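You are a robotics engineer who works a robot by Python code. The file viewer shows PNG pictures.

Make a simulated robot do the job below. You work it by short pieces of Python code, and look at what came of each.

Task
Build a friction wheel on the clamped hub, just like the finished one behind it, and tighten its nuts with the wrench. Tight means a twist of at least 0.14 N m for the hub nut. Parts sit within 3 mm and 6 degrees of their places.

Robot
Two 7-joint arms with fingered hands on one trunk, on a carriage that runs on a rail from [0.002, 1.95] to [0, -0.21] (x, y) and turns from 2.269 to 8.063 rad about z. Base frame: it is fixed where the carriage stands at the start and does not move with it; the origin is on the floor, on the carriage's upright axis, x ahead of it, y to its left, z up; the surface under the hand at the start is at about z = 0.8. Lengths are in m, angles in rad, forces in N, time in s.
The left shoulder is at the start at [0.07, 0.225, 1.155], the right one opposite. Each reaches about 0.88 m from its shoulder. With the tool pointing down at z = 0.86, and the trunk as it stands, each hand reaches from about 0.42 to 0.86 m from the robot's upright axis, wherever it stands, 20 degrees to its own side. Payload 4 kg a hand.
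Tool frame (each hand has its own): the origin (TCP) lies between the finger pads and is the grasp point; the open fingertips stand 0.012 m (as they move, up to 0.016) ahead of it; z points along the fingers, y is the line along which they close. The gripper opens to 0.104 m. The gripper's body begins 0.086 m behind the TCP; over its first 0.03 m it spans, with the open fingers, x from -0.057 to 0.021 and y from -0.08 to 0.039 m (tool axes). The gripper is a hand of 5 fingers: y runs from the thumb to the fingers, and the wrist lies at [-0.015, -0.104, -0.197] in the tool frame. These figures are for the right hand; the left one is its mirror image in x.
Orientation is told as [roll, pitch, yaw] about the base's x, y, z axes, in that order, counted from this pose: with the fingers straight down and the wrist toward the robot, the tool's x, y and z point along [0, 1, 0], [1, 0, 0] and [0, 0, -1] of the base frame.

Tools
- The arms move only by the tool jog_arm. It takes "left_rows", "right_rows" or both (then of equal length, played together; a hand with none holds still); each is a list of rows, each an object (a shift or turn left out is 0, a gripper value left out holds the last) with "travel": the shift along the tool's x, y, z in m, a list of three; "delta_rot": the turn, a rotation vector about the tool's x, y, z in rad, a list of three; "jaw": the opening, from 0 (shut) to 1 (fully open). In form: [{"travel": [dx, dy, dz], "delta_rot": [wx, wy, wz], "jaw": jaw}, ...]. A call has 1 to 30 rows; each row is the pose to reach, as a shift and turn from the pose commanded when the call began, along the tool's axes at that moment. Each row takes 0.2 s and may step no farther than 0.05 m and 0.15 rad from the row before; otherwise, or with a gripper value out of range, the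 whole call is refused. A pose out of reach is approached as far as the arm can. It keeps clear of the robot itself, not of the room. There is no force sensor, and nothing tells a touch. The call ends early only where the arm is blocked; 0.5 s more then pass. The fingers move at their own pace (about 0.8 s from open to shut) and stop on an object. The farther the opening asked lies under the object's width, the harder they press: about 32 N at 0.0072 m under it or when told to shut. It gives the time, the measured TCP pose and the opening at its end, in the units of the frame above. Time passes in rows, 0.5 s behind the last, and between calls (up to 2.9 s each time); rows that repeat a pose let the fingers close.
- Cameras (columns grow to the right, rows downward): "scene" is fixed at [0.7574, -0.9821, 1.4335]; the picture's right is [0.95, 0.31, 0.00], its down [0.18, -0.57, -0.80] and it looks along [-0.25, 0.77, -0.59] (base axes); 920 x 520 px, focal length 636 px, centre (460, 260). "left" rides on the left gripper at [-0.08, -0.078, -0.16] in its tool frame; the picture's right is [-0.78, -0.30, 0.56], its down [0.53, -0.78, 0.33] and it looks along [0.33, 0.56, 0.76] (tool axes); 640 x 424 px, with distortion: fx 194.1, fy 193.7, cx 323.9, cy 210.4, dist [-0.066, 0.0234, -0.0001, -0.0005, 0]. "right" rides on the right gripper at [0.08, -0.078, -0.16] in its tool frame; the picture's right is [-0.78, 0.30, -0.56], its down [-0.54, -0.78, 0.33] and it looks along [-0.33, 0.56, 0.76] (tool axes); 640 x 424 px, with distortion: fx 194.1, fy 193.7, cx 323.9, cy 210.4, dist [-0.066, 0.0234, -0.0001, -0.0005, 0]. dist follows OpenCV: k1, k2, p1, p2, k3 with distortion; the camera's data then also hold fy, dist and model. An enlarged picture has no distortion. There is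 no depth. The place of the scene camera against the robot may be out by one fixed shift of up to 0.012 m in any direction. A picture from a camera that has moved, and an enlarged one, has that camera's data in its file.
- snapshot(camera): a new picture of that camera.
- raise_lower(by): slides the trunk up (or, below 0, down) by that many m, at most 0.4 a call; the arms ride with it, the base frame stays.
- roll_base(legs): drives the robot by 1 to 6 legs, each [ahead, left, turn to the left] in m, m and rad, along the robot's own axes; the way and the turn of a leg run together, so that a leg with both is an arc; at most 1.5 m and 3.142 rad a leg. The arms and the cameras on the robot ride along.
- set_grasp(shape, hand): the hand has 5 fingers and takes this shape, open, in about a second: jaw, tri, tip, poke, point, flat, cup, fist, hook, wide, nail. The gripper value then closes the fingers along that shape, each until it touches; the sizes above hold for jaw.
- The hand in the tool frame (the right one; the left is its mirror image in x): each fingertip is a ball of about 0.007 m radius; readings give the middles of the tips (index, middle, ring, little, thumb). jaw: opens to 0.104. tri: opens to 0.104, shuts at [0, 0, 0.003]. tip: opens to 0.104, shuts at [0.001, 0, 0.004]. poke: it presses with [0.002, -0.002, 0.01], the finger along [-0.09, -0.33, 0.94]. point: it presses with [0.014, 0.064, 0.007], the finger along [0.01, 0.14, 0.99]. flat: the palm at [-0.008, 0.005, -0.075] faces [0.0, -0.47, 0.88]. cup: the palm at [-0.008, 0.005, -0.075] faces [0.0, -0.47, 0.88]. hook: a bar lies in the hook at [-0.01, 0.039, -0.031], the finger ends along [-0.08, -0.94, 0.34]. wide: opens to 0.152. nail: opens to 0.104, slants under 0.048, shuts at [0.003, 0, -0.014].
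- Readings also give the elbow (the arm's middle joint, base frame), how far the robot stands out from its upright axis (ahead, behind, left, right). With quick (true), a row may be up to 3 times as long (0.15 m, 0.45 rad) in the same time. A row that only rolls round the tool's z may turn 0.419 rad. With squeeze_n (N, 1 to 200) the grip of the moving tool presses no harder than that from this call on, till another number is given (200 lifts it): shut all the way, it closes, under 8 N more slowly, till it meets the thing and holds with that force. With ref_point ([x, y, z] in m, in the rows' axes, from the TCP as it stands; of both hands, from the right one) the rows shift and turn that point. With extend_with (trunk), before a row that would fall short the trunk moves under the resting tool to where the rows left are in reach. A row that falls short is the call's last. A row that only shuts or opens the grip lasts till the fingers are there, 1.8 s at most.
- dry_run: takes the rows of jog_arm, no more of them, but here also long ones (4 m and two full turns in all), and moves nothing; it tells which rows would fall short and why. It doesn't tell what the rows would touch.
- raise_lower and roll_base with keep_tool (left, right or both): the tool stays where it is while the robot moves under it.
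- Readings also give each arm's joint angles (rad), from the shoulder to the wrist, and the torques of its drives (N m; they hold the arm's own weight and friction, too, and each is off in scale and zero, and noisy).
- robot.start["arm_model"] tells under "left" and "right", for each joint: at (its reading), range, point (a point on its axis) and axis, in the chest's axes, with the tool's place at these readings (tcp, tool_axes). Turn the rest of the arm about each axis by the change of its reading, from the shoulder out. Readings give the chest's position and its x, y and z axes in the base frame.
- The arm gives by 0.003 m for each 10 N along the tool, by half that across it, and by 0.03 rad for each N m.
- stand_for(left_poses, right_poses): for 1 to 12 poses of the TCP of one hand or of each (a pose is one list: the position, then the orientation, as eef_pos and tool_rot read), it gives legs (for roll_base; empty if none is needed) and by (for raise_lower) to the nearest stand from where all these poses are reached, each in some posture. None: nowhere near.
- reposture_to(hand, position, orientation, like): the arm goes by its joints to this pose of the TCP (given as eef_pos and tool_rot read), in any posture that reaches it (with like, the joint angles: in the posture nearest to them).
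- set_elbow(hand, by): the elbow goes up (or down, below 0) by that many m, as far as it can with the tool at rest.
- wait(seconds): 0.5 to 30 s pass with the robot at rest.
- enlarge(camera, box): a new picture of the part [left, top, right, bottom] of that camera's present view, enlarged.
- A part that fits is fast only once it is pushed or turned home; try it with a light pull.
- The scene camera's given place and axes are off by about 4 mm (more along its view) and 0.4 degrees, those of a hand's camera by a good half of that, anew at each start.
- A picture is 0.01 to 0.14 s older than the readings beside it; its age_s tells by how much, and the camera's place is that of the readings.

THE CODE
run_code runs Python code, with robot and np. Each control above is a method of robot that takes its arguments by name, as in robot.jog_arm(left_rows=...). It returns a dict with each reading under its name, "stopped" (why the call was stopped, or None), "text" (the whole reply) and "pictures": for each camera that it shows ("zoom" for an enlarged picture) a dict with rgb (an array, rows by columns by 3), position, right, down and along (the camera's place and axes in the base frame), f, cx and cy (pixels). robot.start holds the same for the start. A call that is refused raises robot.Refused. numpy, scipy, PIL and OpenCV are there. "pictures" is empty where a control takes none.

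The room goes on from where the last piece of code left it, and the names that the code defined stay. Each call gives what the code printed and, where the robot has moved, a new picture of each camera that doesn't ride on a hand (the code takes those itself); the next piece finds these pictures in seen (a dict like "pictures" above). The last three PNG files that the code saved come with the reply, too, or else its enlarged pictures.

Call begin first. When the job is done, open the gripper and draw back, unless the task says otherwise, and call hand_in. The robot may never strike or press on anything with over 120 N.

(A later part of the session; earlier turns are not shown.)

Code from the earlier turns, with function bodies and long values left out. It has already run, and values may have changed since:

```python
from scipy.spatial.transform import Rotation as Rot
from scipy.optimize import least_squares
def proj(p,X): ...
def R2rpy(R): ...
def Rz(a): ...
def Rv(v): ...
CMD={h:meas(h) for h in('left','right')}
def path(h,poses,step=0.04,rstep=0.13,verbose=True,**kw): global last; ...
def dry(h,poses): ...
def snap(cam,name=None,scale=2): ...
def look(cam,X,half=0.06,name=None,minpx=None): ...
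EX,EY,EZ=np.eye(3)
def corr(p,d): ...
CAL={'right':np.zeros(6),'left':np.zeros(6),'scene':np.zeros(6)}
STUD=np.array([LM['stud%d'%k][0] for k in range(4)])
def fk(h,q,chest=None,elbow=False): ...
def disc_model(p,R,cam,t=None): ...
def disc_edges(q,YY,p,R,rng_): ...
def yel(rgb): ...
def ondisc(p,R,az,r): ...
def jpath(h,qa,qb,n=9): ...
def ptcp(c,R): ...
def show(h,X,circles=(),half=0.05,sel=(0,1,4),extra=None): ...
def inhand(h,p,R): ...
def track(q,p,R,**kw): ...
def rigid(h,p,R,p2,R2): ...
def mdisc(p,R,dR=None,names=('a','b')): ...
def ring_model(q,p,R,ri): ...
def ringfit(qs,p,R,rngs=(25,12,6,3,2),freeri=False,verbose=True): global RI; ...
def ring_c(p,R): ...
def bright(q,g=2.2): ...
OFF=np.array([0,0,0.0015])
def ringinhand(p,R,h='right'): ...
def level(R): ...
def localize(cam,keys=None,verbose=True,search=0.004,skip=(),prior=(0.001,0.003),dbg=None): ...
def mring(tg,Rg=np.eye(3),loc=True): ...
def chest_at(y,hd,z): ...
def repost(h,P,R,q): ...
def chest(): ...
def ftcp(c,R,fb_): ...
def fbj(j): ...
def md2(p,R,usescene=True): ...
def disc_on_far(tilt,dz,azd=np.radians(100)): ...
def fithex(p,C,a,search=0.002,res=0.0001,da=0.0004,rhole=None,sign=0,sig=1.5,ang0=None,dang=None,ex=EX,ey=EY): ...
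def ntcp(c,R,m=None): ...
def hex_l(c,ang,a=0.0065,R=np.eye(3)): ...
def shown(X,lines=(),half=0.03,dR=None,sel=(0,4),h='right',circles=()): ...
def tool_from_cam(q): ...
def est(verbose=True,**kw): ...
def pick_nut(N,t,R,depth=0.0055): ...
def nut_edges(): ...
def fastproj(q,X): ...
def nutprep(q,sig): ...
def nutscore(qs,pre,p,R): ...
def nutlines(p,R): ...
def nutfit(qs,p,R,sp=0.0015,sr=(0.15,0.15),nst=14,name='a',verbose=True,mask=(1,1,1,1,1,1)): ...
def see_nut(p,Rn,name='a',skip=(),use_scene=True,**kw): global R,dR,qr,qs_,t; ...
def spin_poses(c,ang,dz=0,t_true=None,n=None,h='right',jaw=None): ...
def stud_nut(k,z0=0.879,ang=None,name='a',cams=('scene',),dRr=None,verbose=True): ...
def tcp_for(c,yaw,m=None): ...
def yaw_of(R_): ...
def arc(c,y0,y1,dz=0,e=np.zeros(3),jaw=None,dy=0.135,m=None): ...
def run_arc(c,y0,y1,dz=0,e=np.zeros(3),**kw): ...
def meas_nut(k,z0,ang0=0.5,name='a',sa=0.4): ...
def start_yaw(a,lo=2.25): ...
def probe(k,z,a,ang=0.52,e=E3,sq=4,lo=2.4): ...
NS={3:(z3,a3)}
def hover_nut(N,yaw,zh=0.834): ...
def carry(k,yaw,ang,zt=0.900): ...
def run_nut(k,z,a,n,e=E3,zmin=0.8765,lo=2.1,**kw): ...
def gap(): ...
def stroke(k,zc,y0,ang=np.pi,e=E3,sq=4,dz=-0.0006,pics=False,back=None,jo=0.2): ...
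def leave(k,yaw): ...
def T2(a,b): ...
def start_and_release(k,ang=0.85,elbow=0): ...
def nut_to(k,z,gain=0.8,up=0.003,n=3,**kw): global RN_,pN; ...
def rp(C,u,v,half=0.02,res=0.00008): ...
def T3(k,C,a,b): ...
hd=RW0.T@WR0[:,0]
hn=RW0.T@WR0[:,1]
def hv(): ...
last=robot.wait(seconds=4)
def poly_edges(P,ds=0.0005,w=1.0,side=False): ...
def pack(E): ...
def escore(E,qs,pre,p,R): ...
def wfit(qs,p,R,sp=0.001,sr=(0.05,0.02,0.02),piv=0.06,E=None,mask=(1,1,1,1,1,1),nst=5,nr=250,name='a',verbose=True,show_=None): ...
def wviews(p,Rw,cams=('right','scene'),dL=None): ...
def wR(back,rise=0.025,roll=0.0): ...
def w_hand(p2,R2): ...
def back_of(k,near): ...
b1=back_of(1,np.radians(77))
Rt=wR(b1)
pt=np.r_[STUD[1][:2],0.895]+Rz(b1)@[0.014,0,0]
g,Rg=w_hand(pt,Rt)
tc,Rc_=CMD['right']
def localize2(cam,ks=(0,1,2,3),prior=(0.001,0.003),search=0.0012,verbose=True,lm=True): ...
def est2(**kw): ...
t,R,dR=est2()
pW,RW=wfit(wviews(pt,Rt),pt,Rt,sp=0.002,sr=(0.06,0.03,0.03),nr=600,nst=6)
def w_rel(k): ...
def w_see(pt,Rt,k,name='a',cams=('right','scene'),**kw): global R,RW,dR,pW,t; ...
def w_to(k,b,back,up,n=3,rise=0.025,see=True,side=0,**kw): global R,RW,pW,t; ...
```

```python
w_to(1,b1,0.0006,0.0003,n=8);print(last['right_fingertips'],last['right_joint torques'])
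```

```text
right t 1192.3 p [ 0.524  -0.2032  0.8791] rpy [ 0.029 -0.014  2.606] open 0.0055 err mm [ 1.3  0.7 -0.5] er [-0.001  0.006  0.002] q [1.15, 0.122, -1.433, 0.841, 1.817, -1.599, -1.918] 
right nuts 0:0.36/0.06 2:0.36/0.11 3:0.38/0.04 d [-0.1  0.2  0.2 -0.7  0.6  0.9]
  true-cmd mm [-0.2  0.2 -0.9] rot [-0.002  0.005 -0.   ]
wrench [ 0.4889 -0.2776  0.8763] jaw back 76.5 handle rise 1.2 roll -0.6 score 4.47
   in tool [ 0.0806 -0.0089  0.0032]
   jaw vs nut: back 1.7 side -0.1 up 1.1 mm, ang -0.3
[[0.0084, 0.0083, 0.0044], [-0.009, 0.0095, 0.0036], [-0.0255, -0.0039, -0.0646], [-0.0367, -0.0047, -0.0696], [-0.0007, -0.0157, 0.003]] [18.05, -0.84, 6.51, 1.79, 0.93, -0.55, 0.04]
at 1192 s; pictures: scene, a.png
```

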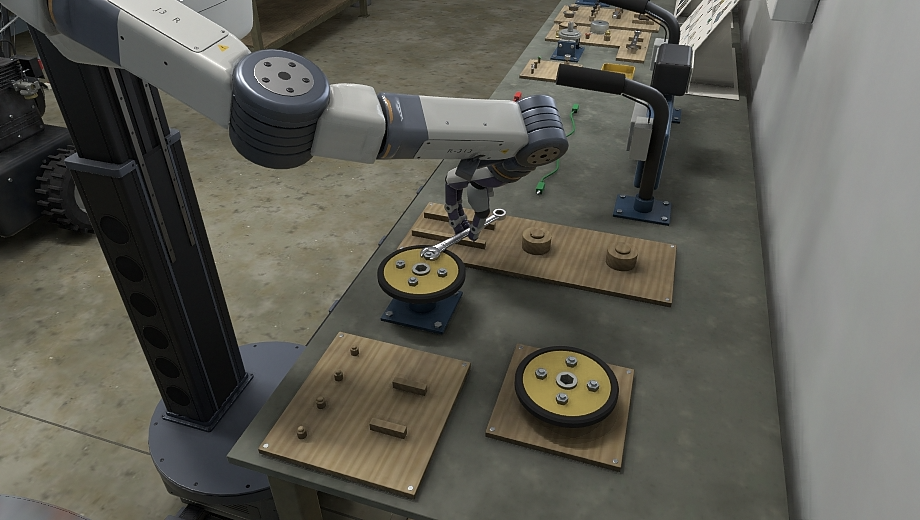

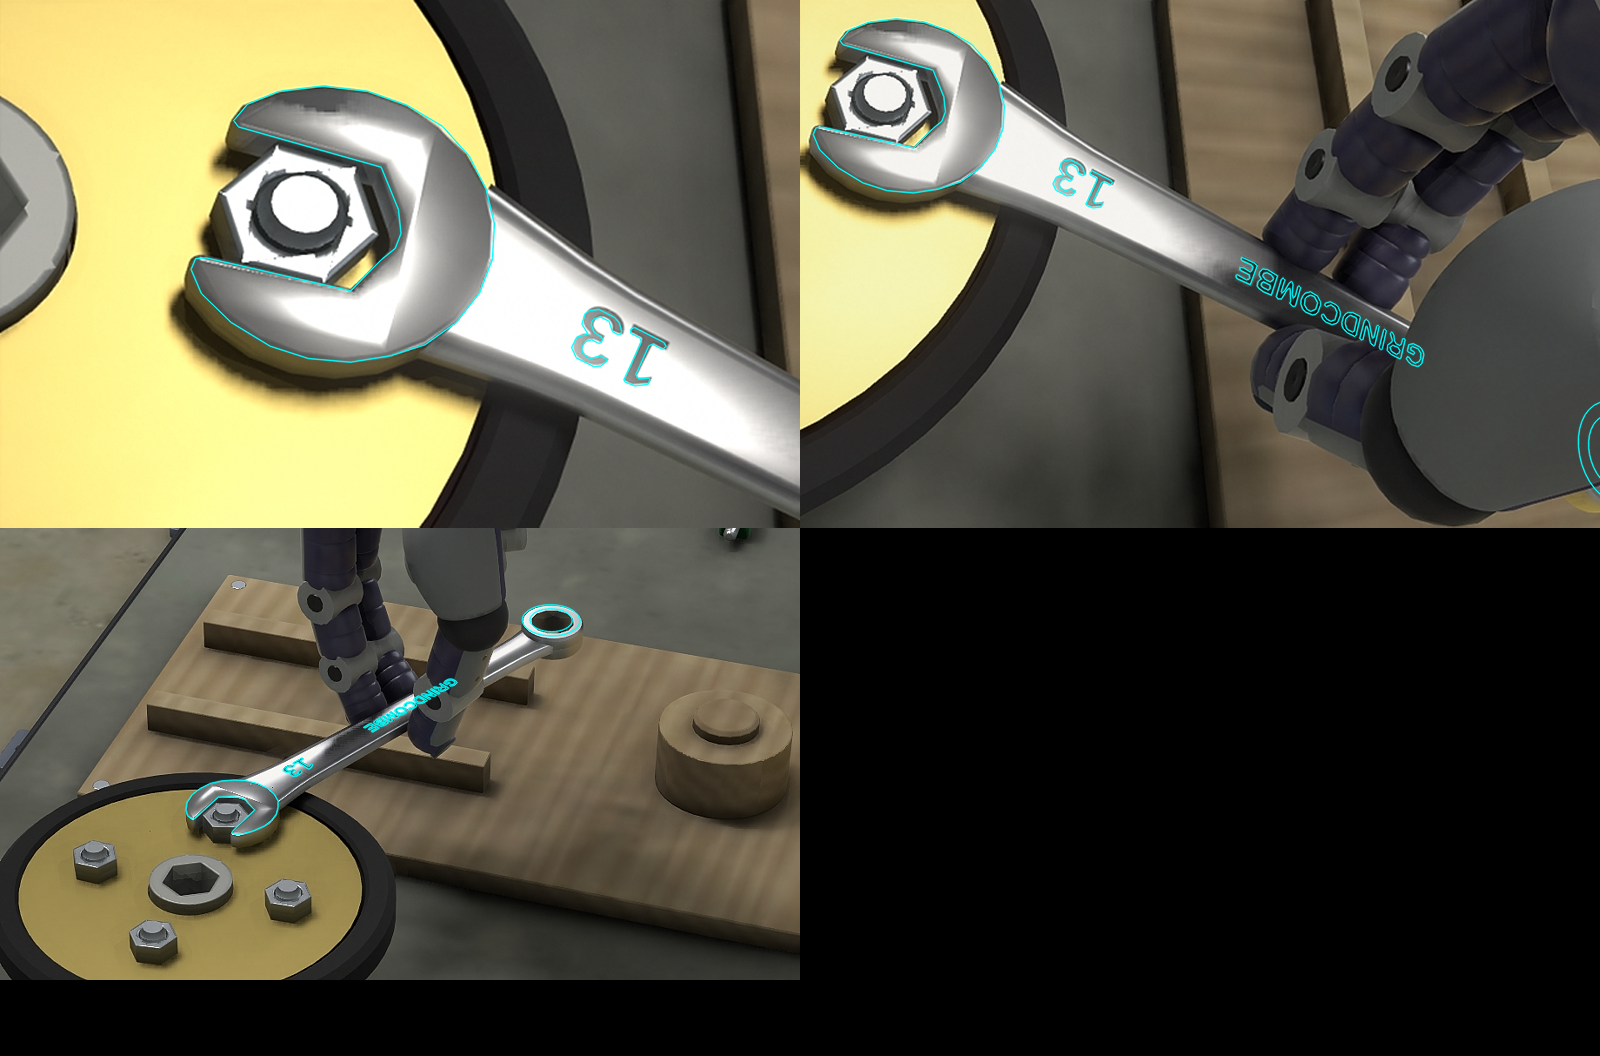

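```python
def torq(n=4):
    A=[np.array(last['right_joint torques'])]
    for i in range(n): 
        r=robot.snapshot(camera='right')
        if 'right_joint torques' in r: A.append(np.array(r['right_joint torques']))
    return np.array(A)
print(torq())
def nut_ang(k,a,name=None):
    X=np.r_[STUD[k][:2],0.8752]
    q=corr(look('right',X,0.014,minpx=30),dR)
    p_,R_=nutfit([q],X,Rz(a),sp=0.0004,sr=(0.01,0.06),mask=(1,1,0,0,0,1),name=name,verbose=False,nst=4)
    a2=np.arctan2(R_[1,0],R_[0,0]);return a+(a2-a+np.pi/6)%(np.pi/3)-np.pi/6,q
an,q=nut_ang(1,NS[1][1],'a');print(np.degrees(an))
```

```text
[[18.05 -0.84  6.51  1.79  0.93 -0.55  0.04]]
46.56120774465888
at 1192 s; pictures: a.png
```

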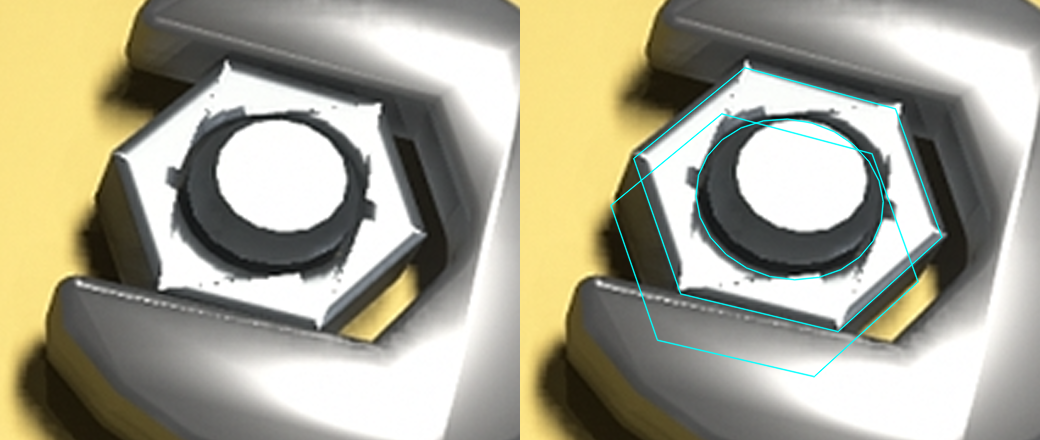

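```python
def torq(n=3):
    global last
    A=[np.array(last['right_joint torques'])]
    for i in range(n):
        last=robot.wait(seconds=0.5);A.append(np.array(last['right_joint torques']))
    return np.array(A)
def jac():
    q=np.array(last['right_joint angles']);p0,R0_=fk('right',q);J=np.zeros((6,7))
    for i in range(7):
        d=np.zeros(7);d[i]=1e-4;p1,R1=fk('right',q+d);J[:3,i]=(p1-p0)/1e-4;J[3:,i]=Rot.from_matrix(R1@R0_.T).as_rotvec()/1e-4
    return J,p0
SW={}
def sw_begin(k,push=0.001,down=0.0006):
    tc,Rc_=CMD['right'];b=np.arctan2(RW[1,0],RW[0,0])
    SW.clear();SW.update(k=k,t=t+Rz(b)@[-push,0,-down],e=tc-t,R=Rc_.copy(),b=b,an=NS[k][1],an0=NS[k][1],log=[],deg=0,yaw=yaw_of(R))
def sw(deg,nt=3,name='a',see=True,cams=('right','scene')):
    k=SW['k'];c=STUD[k];P=[];d0=SW['deg'];n=max(2,int(np.ceil(abs(deg-d0)/1.0)))
    for i in range(1,n+1):
        D=Rz(-np.radians(d0+(deg-d0)*i/n));P.append((c+D@(SW['t']-c)+SW['e'],D@SW['R'],None,1))
    ok=path('right',P,verbose=False);SW['deg']=deg
    tq=torq(nt)
    if not see: print('cmd %.1f'%deg,np.round(tq.mean(0),2));SW['log'].append(dict(deg=deg,tq=tq.mean(0),q=np.array(last['right_joint angles']),J=jac()));return
    Dg=Rz(-np.radians(deg-d0)*0.6)
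    d,da=w_see(pW,Dg@RW,k,name=name,sr=(0.03,0.01,0.03),cams=cams)
    an,q=nut_ang(k,SW['an']-np.radians(deg-d0)*0.3*(deg>d0));SW['an']=an
    b=np.arctan2(RW[1,0],RW[0,0]);wr=lambda x:np.degrees((x+np.pi)%(2*np.pi)-np.pi)
    row=dict(deg=deg,hand=wr(SW['yaw']-yaw_of(R)),wrench=wr(SW['b']-b),nut=wr(SW['an0']-an),tq=tq.mean(0),q=np.array(last['right_joint angles']),J=jac(),tips=np.array(last['right_fingertips'])[[0,1,4],1],err=t-(CMD['right'][0]-SW['e']))
    SW['log'].append(row)
    print('== cmd %.1f hand %.1f wrench %.1f nut %.1f'%(deg,row['hand'],row['wrench'],row['nut']),'tq',np.round(tq.mean(0),2),'sd',np.round(tq.std(0),2),'tips',row['tips']*1000,'lag mm %.1f'%(row['err']@R[:,1]*1000))
sw_begin(1)
for dg in (3,6,9): sw(dg)
```

```text
right nuts 0:0.36/0.04 2:0.36/0.07 3:0.39/0.07 d [-0.6 -0.3  0.7  0.4  0.  -0. ]
  true-cmd mm [-0.4 -0.  -0.3] rot [-0.003  0.005 -0.005]
wrench [ 0.4887 -0.2786  0.8757] jaw back 73.7 handle rise 1.4 roll -0.6 score 4.56
   in tool [ 0.0803 -0.0095  0.0038]
   jaw vs nut: back 0.6 side -0.2 up 0.5 mm, ang -3.1
== cmd 3.0 hand 3.3 wrench 2.8 nut 2.8 tq [18.3  -0.61  6.33  1.82  0.87 -0.55  0.08] sd [0.34 0.21 0.07 0.22 0.02 0.06 0.02] tips [  8.3   9.5 -15.7] lag mm 0.1
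right nuts 0:0.37/0.06 2:0.38/0.10 3:0.39/0.06 d [ 0.5  0.  -0.1  0.3 -0.1 -0.4]
  true-cmd mm [-0.4  0.3  0.3] rot [-0.003  0.003  0.001]
wrench [ 0.4887 -0.2783  0.8756] jaw back 70.7 handle rise 1.6 roll -1.1 score 4.34
   in tool [ 0.0803 -0.0089  0.0044]
   jaw vs nut: back 1.0 side -0.1 up 0.4 mm, ang -6.0
== cmd 6.0 hand 6.0 wrench 5.7 nut 6.3 tq [18.61 -0.76  6.45  1.89  0.91 -0.36  0.05] sd [0.07 0.34 0.07 0.11 0.01 0.02 0.01] tips [  8.3   9.5 -15.7] lag mm 0.2
right nuts 0:0.37/0.10 2:0.38/0.13 3:0.38/0.05 d [ 0.4 -0.  -0.1  0.6 -0.2 -0.9]
  true-cmd mm [-0.9  0.5 -0.2] rot [-0.003  0.003 -0.003]
wrench [ 0.4888 -0.2781  0.8757] jaw back 67.8 handle rise 1.3 roll -1.2 score 4.31
   in tool [ 0.0799 -0.0096  0.0039]
   jaw vs nut: back 1.2 side -0.1 up 0.5 mm, ang -9.0
== cmd 9.0 hand 9.2 wrench 8.7 nut 8.3 tq [18.37 -0.7   6.67  2.01  0.92 -0.3   0.07] sd [0.11 0.14 0.2  0.19 0.04 0.05 0.01] tips [  7.    8.  -14.4] lag mm 0.8
at 1200 s; pictures: scene, a.png
```

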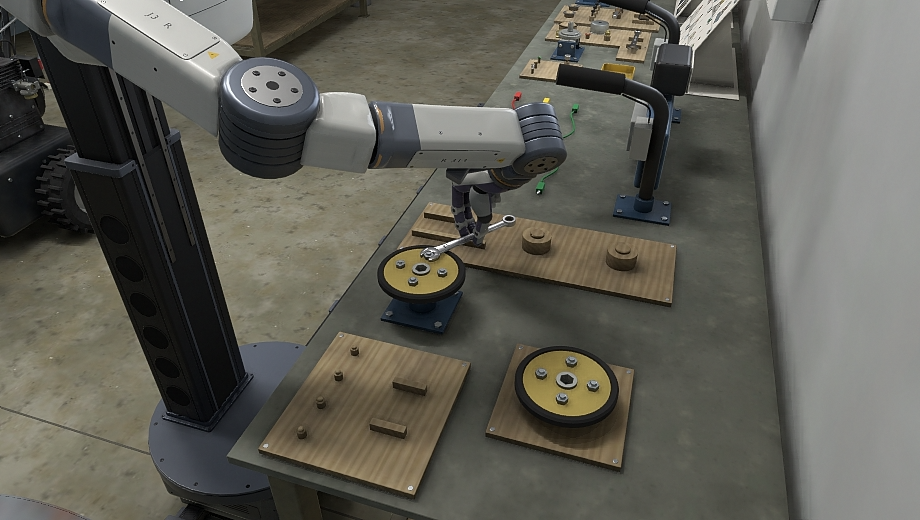

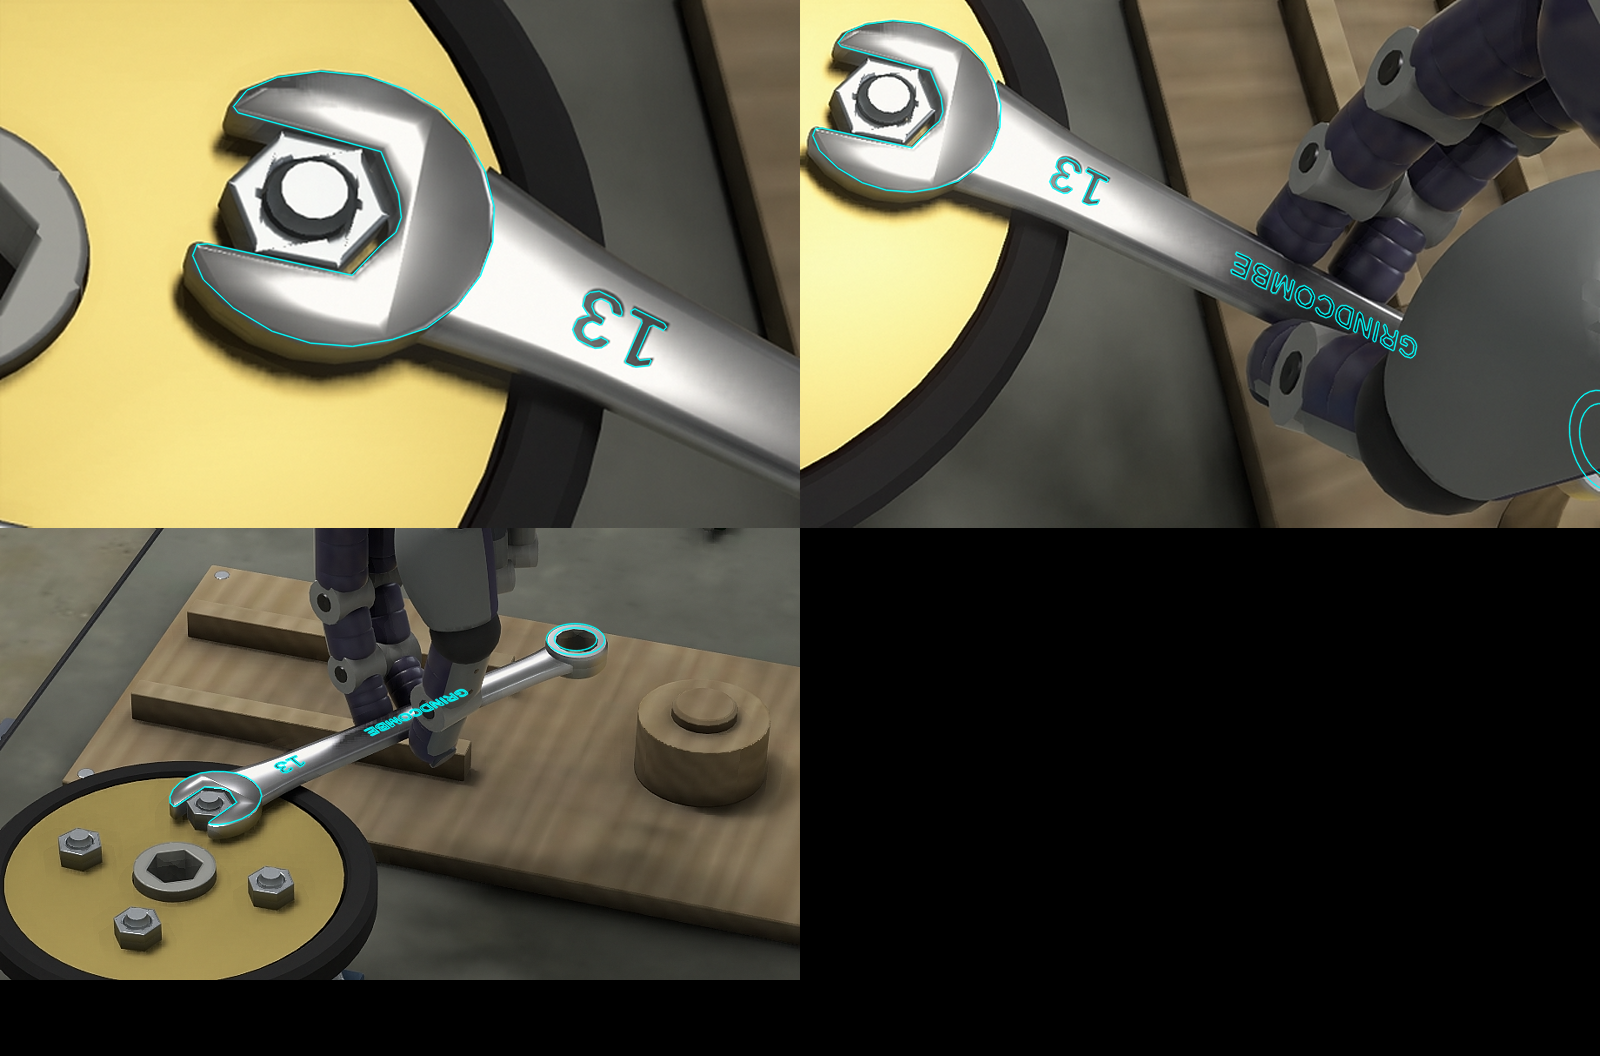

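```python
def sens():
    J,p0=jac();tq_=-CMD['right'][1][:,1];return J[:3].T@tq_, J[3:].T@(-EZ)
print('per N push',np.round(sens()[0],3),'per Nm cw',np.round(sens()[1],2))
for dg in (12,15): sw(dg)
```

```text
per N push [ 0.307  0.523  0.005 -0.29  -0.194  0.038 -0.012] per Nm cw [ 0.    0.91  0.42 -0.9   0.2   0.59  0.79]
right nuts 0:0.36/0.08 2:0.37/0.17 3:0.37/0.17 d [-0.4 -0.6  0.7  0.6  0.5  1.1]
  true-cmd mm [-1.   0.4 -1.2] rot [-0.002  0.005 -0.001]
wrench [ 0.4888 -0.2785  0.8756] jaw back 64.8 handle rise 0.9 roll 0.3 score 4.40
   in tool [ 0.08   -0.0097  0.003 ]
   jaw vs nut: back 0.8 side -0.3 up 0.4 mm, ang -11.9
== cmd 12.0 hand 12.1 wrench 11.6 nut 11.6 tq [18.34 -0.59  6.69  2.09  0.88 -0.32  0.04] sd [0.3  0.36 0.14 0.09 0.03 0.03 0.01] tips [  7.    8.  -14.4] lag mm 0.8
right nuts 0:0.37/0.19 2:0.36/0.18 3:0.37/0.10 d [ 0.5 -0.1 -0.4  0.9 -0.2 -0.5]
  true-cmd mm [-0.7  0.6 -0.7] rot [-0.001  0.003  0.001]
wrench [ 0.4889 -0.2781  0.8754] jaw back 61.7 handle rise 1.1 roll 0.1 score 4.33
   in tool [ 0.08   -0.0092  0.0036]
   jaw vs nut: back 1.2 side -0.3 up 0.2 mm, ang -15.1
== cmd 15.0 hand 15.0 wrench 14.8 nut 15.0 tq [18.56 -0.46  6.95  2.1   0.92 -0.2   0.03] sd [0.24 0.24 0.16 0.1  0.05 0.03 0.03] tips [  7.    8.  -14.4] lag mm 0.6
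at 1204 s; pictures: scene, a.png
```

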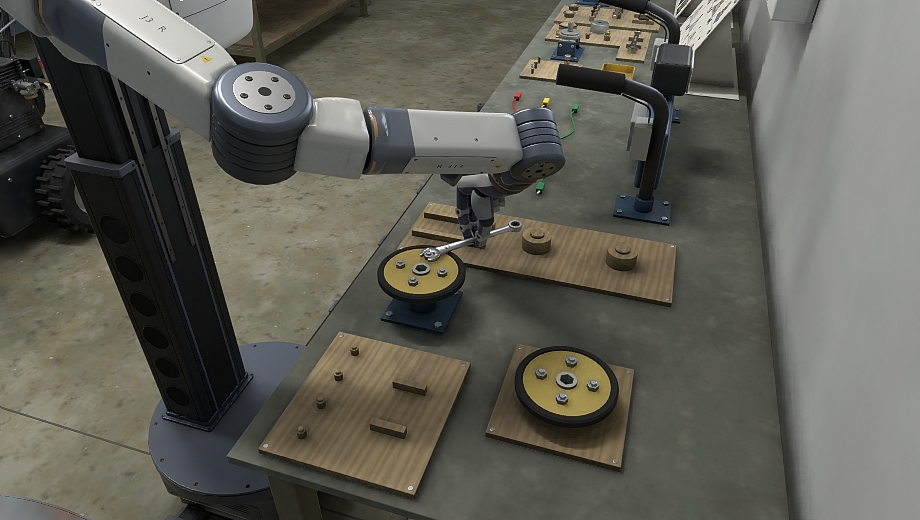

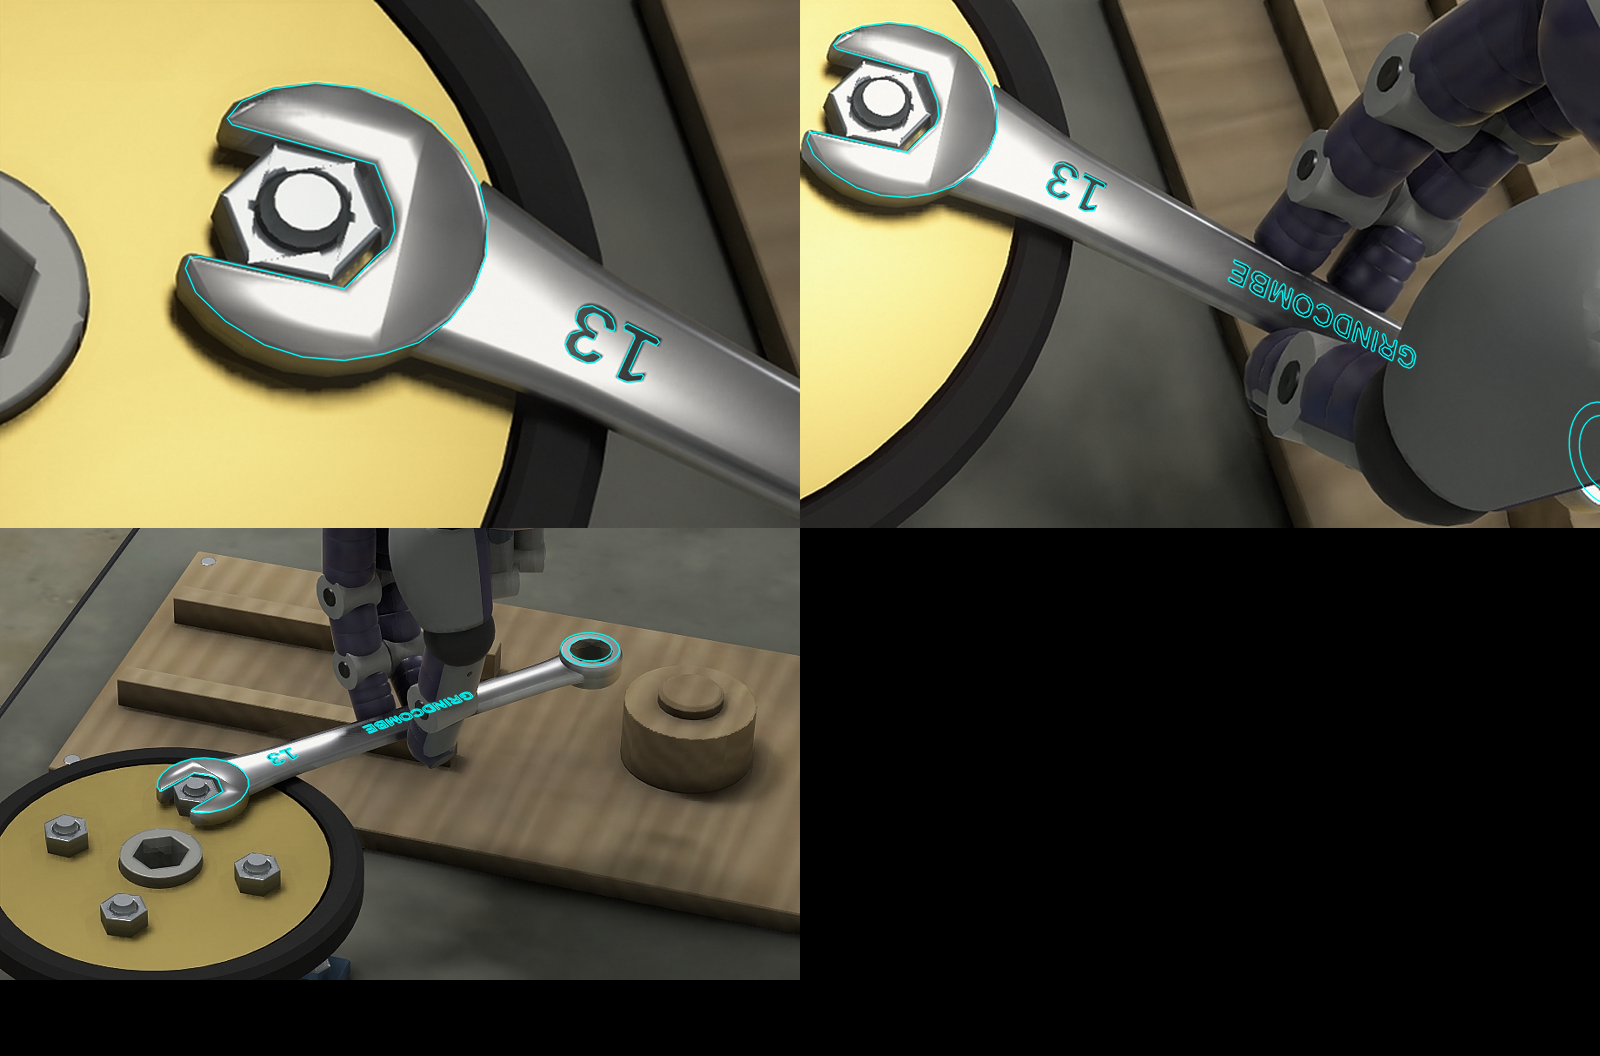

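```python
for dg in (20,25,30,35):
    sw(dg)
    r_=SW['log'][-1]
    if dg-r_['nut']>2.0: break
```

```text
right nuts 0:0.39/0.25 2:0.36/0.18 3:0.36/0.08 d [ 0.2  0.6 -0.7  0.2 -0.8 -1.5]
  true-cmd mm [-0.4  0.3 -0.9] rot [-0.005  0.002  0.001]
wrench [ 0.4889 -0.2783  0.8753] jaw back 56.4 handle rise 1.1 roll 0.0 score 4.42
   in tool [ 0.0802 -0.0088  0.0037]
   jaw vs nut: back 1.0 side -0.3 up 0.1 mm, ang -20.4
== cmd 20.0 hand 20.0 wrench 20.1 nut 19.6 tq [18.29 -0.11  6.58  1.8   0.87 -0.42  0.05] sd [0.17 0.19 0.15 0.34 0.04 0.03 0.02] tips [  7.    8.  -14.4] lag mm 0.2
right nuts 0:0.39/0.14 2:0.37/0.18 3:0.36/0.20 d [-0.3 -0.2 -0.2  0.2 -0.6  0.1]
  true-cmd mm [-0.4  0.  -0.6] rot [-0.005  0.004  0.   ]
wrench [ 0.4887 -0.2783  0.8751] jaw back 51.4 handle rise 1.6 roll -0.2 score 4.32
   in tool [ 0.0802 -0.0085  0.0043]
   jaw vs nut: back 0.9 side -0.2 up -0.1 mm, ang -25.4
== cmd 25.0 hand 25.0 wrench 25.1 nut 23.6 tq [18.22 -0.03  6.82  1.92  0.88 -0.29  0.04] sd [0.11 0.2  0.27 0.13 0.03 0.05 0.02] tips [  7.3   8.  -15.1] lag mm 0.0
right nuts 0:0.39/0.16 2:0.38/0.09 3:0.37/0.22 d [-0.3  0.3  0.2  0.5 -0.5 -0.6]
  true-cmd mm [-1.   0.4 -1.3] rot [-0.005  0.005 -0.005]
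wrench [ 0.4888 -0.2789  0.8754] jaw back 46.9 handle rise 1.1 roll -0.0 score 4.49
   in tool [ 0.0801 -0.0099  0.0034]
   jaw vs nut: back 0.4 side -0.3 up 0.2 mm, ang -29.8
== cmd 30.0 hand 30.3 wrench 29.5 nut 29.7 tq [17.94 -0.1   7.02  1.94  0.92 -0.23  0.06] sd [0.2  0.29 0.15 0.17 0.02 0.04 0.02] tips [  7.3   9.5 -15.3] lag mm 0.6
right nuts 0:0.38/0.15 2:0.40/0.15 3:0.37/0.38 d [-0.6  0.3  0.4  0.2 -0.5 -0.2]
  true-cmd mm [-1.   0.3 -0.5] rot [-0.006  0.003  0.003]
wrench [ 0.489  -0.2787  0.8753] jaw back 41.9 handle rise 1.5 roll 0.0 score 4.50
   in tool [ 0.0798 -0.009   0.0042]
   jaw vs nut: back 0.8 side 0.3 up 0.1 mm, ang 25.2
== cmd 35.0 hand 34.8 wrench 34.5 nut 34.7 tq [18.23  0.21  7.41  2.14  0.9  -0.    0.01] sd [0.1  0.16 0.11 0.21 0.02 0.05 0.03] tips [  7.2   7.8 -15.3] lag mm 0.5
at 1216 s; pictures: scene, a.png
```

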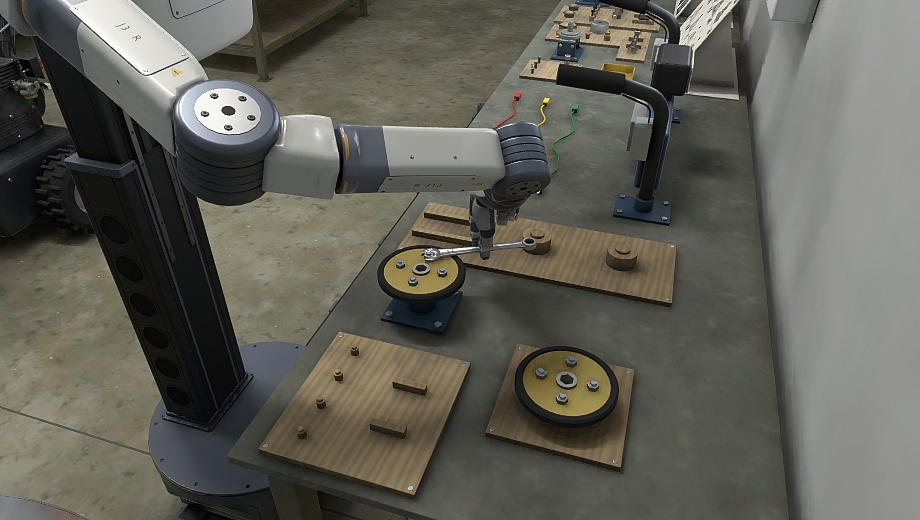

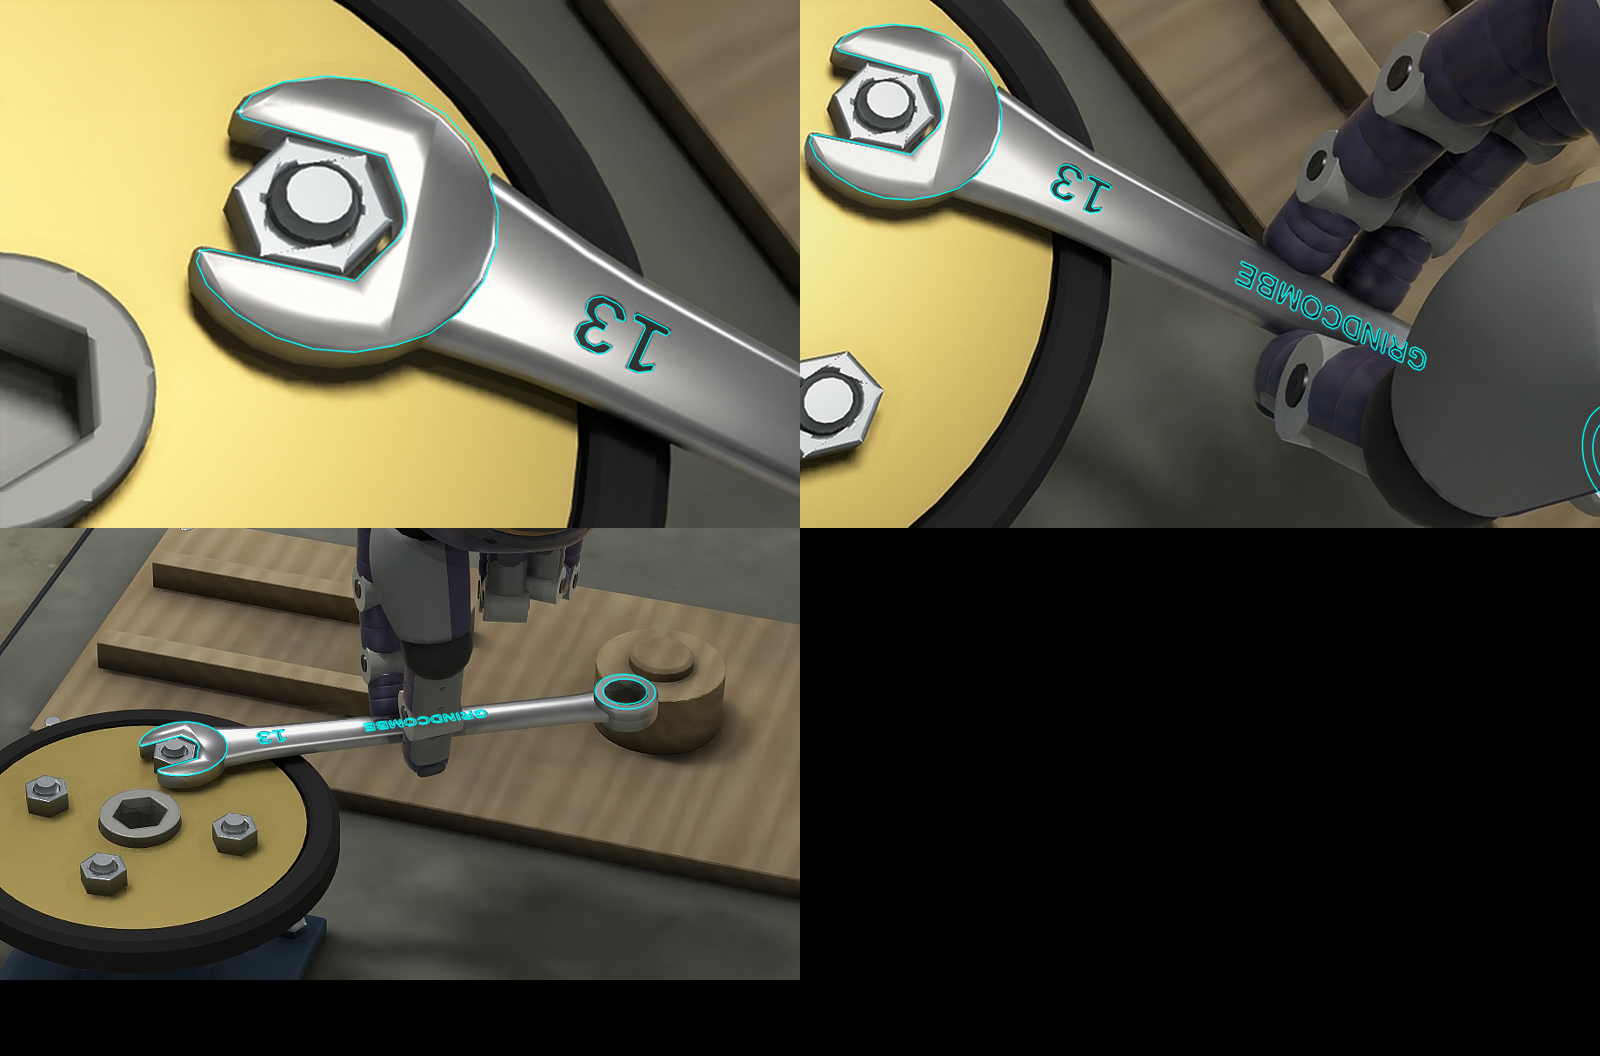

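```python
for dg in (41,47,53,59,65):
    sw(dg)
    r_=SW['log'][-1]
    if dg-r_['nut']>2.0 and dg-r_['wrench']>1.5: break
print('per N push',np.round(sens()[0],3),'per Nm cw',np.round(sens()[1],2))
```

```text
right nuts 0:0.39/0.25 2:0.40/0.06 3:0.36/0.17 d [ 0.1  0.2  0.1  0.8 -0.4 -1.1]
  true-cmd mm [-0.7  0.4 -0.6] rot [-0.001  0.002  0.002]
wrench [ 0.489  -0.2788  0.8753] jaw back 35.8 handle rise 1.4 roll 0.2 score 4.68
   in tool [ 0.0801 -0.009   0.0037]
   jaw vs nut: back 0.7 side 0.2 up 0.1 mm, ang 19.0
== cmd 41.0 hand 40.9 wrench 40.7 nut 40.2 tq [18.08  0.76  7.34  2.16  0.9  -0.13  0.02] sd [0.3  0.33 0.34 0.11 0.03 0.15 0.03] tips [  6.9   8.7 -14.7] lag mm 0.4
right nuts 0:0.38/0.13 2:0.41/0.01 3:0.36/0.12 d [ 0.   0.  -0.1  0.9 -0.6 -1.1]
  true-cmd mm [-0.6  1.6 -1. ] rot [0.    0.005 0.005]
wrench [ 0.4889 -0.2787  0.8751] jaw back 30.4 handle rise 1.1 roll 0.0 score 4.74
   in tool [ 0.0805 -0.0097  0.0037]
   jaw vs nut: back 0.7 side 0.3 up -0.1 mm, ang 13.6
== cmd 47.0 hand 46.7 wrench 46.1 nut 45.5 tq [17.46  0.9   7.42  2.32  0.88 -0.08  0.06] sd [0.15 0.2  0.26 0.1  0.01 0.03 0.02] tips [  7.2   7.8 -14.7] lag mm 1.4
right nuts 0:0.38/0.26 2:0.42/0.07 3:0.35/0.14 d [-0.2 -0.4 -0.   1.1 -0.7 -1. ]
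  true-cmd mm [-0.3  1.2 -1.3] rot [0.002 0.005 0.005]
wrench [ 0.4889 -0.2789  0.8751] jaw back 24.2 handle rise 1.0 roll -0.3 score 4.66
   in tool [ 0.0808 -0.0094  0.0034]
   jaw vs nut: back 0.6 side 0.1 up -0.1 mm, ang 7.5
== cmd 53.0 hand 52.7 wrench 52.3 nut 51.6 tq [17.42  0.99  7.84  2.42  0.88 -0.02  0.02] sd [0.17 0.37 0.16 0.22 0.02 0.03 0.03] tips [  7.9   7.8 -14.7] lag mm 1.0
right nuts 0:0.36/0.43 2:0.41/0.07 3:0.34/0.17 d [-0.4  0.3  0.2  0.8 -0.8 -2.1]
  true-cmd mm [-0.   0.8 -1.4] rot [-0.002  0.007  0.001]
wrench [ 0.4889 -0.2789  0.875 ] jaw back 17.8 handle rise 1.2 roll -0.1 score 4.72
   in tool [ 0.0809 -0.0092  0.0036]
   jaw vs nut: back 0.6 side 0.1 up -0.2 mm, ang 1.1
== cmd 59.0 hand 58.9 wrench 58.7 nut 57.5 tq [16.37  1.76  7.4   2.6   0.92 -0.24  0.08] sd [0.14 0.19 0.17 0.16 0.02 0.09 0.03] tips [  6.6   8.9 -14.9] lag mm 0.7
right nuts 0:0.34/0.34 2:0.41/0.06 3:0.34/0.23 d [-0.3  0.3  0.1  0.8 -0.7 -1.9]
  true-cmd mm [-1.   0.3 -1.4] rot [-0.001  0.005  0.002]
wrench [ 0.4889 -0.2791  0.8751] jaw back 11.6 handle rise 1.1 roll -0.2 score 4.61
   in tool [ 0.0799 -0.0088  0.0033]
   jaw vs nut: back 0.6 side -0.1 up -0.1 mm, ang -5.2
== cmd 65.0 hand 64.9 wrench 64.9 nut 64.0 tq [16.1   1.8   7.88  2.58  0.9   0.01  0.06] sd [0.45 0.48 0.3  0.2  0.05 0.14 0.04] tips [  7.9   8.9 -14.9] lag mm 0.1
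per N push [-0.048  0.621 -0.116 -0.293 -0.136 -0.12  -0.012] per Nm cw [ 0.    0.86  0.43 -0.9   0.18  0.52  0.79]
at 1231 s; pictures: scene, a.png
```

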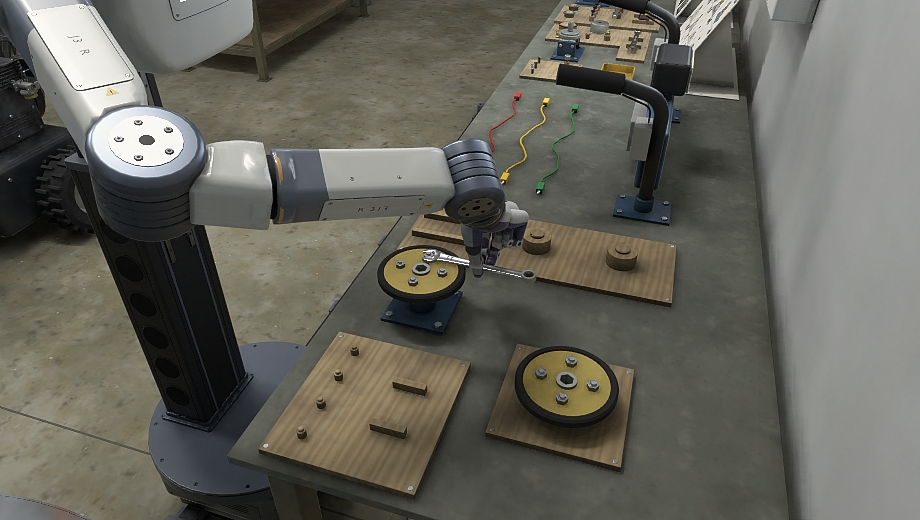

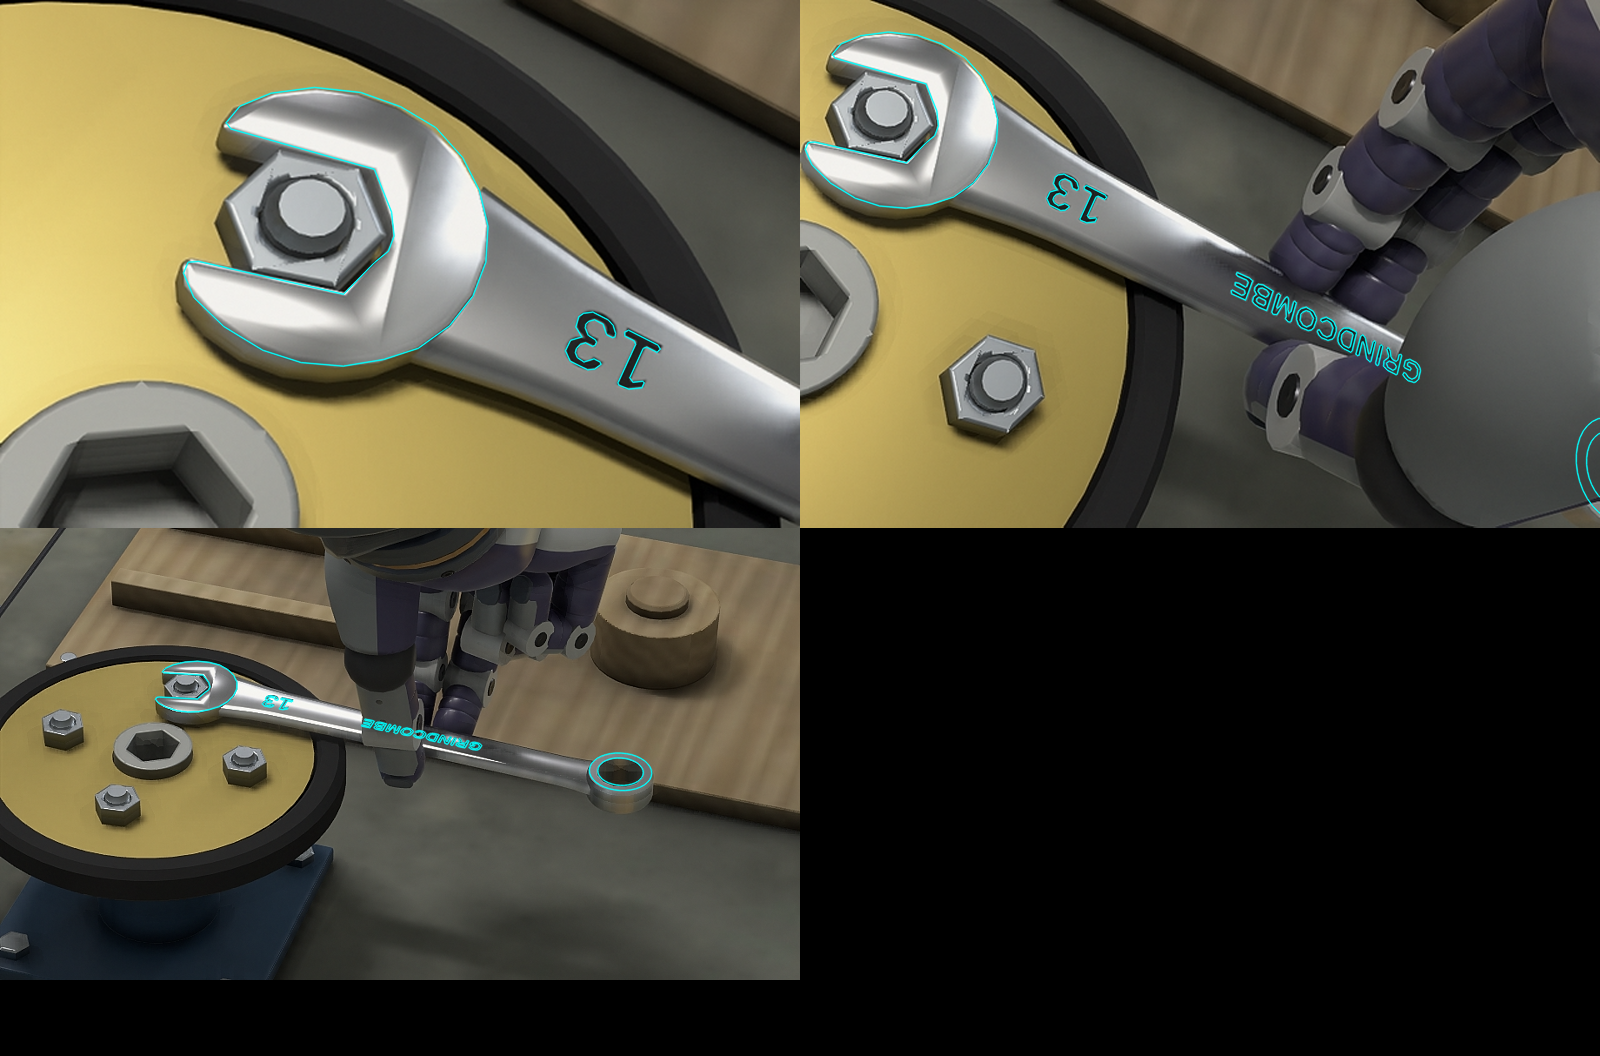

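```python
tqL=torq(7).mean(0);qL=np.array(last['right_joint angles']);print('loaded',np.round(tqL,2),qL)
def w_off(k,back=0.015,up=0.012):
    global t,pW
    b=np.arctan2(RW[1,0],RW[0,0]);tc,Rc_=CMD['right'];d=Rz(b)@[back,0,0]
    path('right',[(tc+d+[0,0,0.0012],Rc_,None,7),(tc+d+[0,0,up],Rc_,None,3)],verbose=False)
    NS[k]=(NS[k][0],SW['an']%(np.pi/3))
    w_see(pW+d+[0,0,up],RW,k)
    z,a=meas_nut(k,0.875,NS[k][1],name='b',sa=0.1);NS[k]=(z,a)
w_off(1)
S0=dict(SW);SW['t']=SW['t']+[0,0,0.014];SW['log']=[]
sw(57,nt=0,see=False);sw(59,nt=3,see=False);sw(65,nt=7,see=False);print(last['right_joint angles'])
```

```text
loaded [16.33  1.69  7.68  2.58  0.89 -0.    0.08] [ 1.042  0.562 -1.337  1.292  1.712 -0.97  -0.96 ]
right nuts 0:0.36/0.69 1:0.44/0.06 2:0.41/0.09 3:0.33/0.32 d [-0.3  0.4  0.5  1.5 -0.8 -2.6]
  true-cmd mm [-0.3  0.6 -1.3] rot [-0.001  0.004  0.001]
wrench [ 0.5034 -0.2781  0.8818] jaw back 12.8 handle rise 5.6 roll -2.1 score 4.39
   in tool [ 0.0804 -0.0112  0.0086]
   jaw vs nut: back 14.9 side -2.3 up 6.6 mm, ang -0.0
nut [ 0.4884 -0.2792  0.8751] n [0. 0. 1.] tilt 0.0 ang 45.1 score 0.36
cmd 57.0 [17.46  1.29  7.93  2.17  0.87  0.31  0.05]
cmd 59.0 [17.28  1.14  8.25  2.1   0.81  0.29  0.03]
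cmd 65.0 [16.94  1.66  8.49  2.25  0.74  0.41  0.05]
[1.058, 0.574, -1.332, 1.314, 1.71, -0.984, -0.941]
at 1247 s; pictures: scene, a.png, b.png
```

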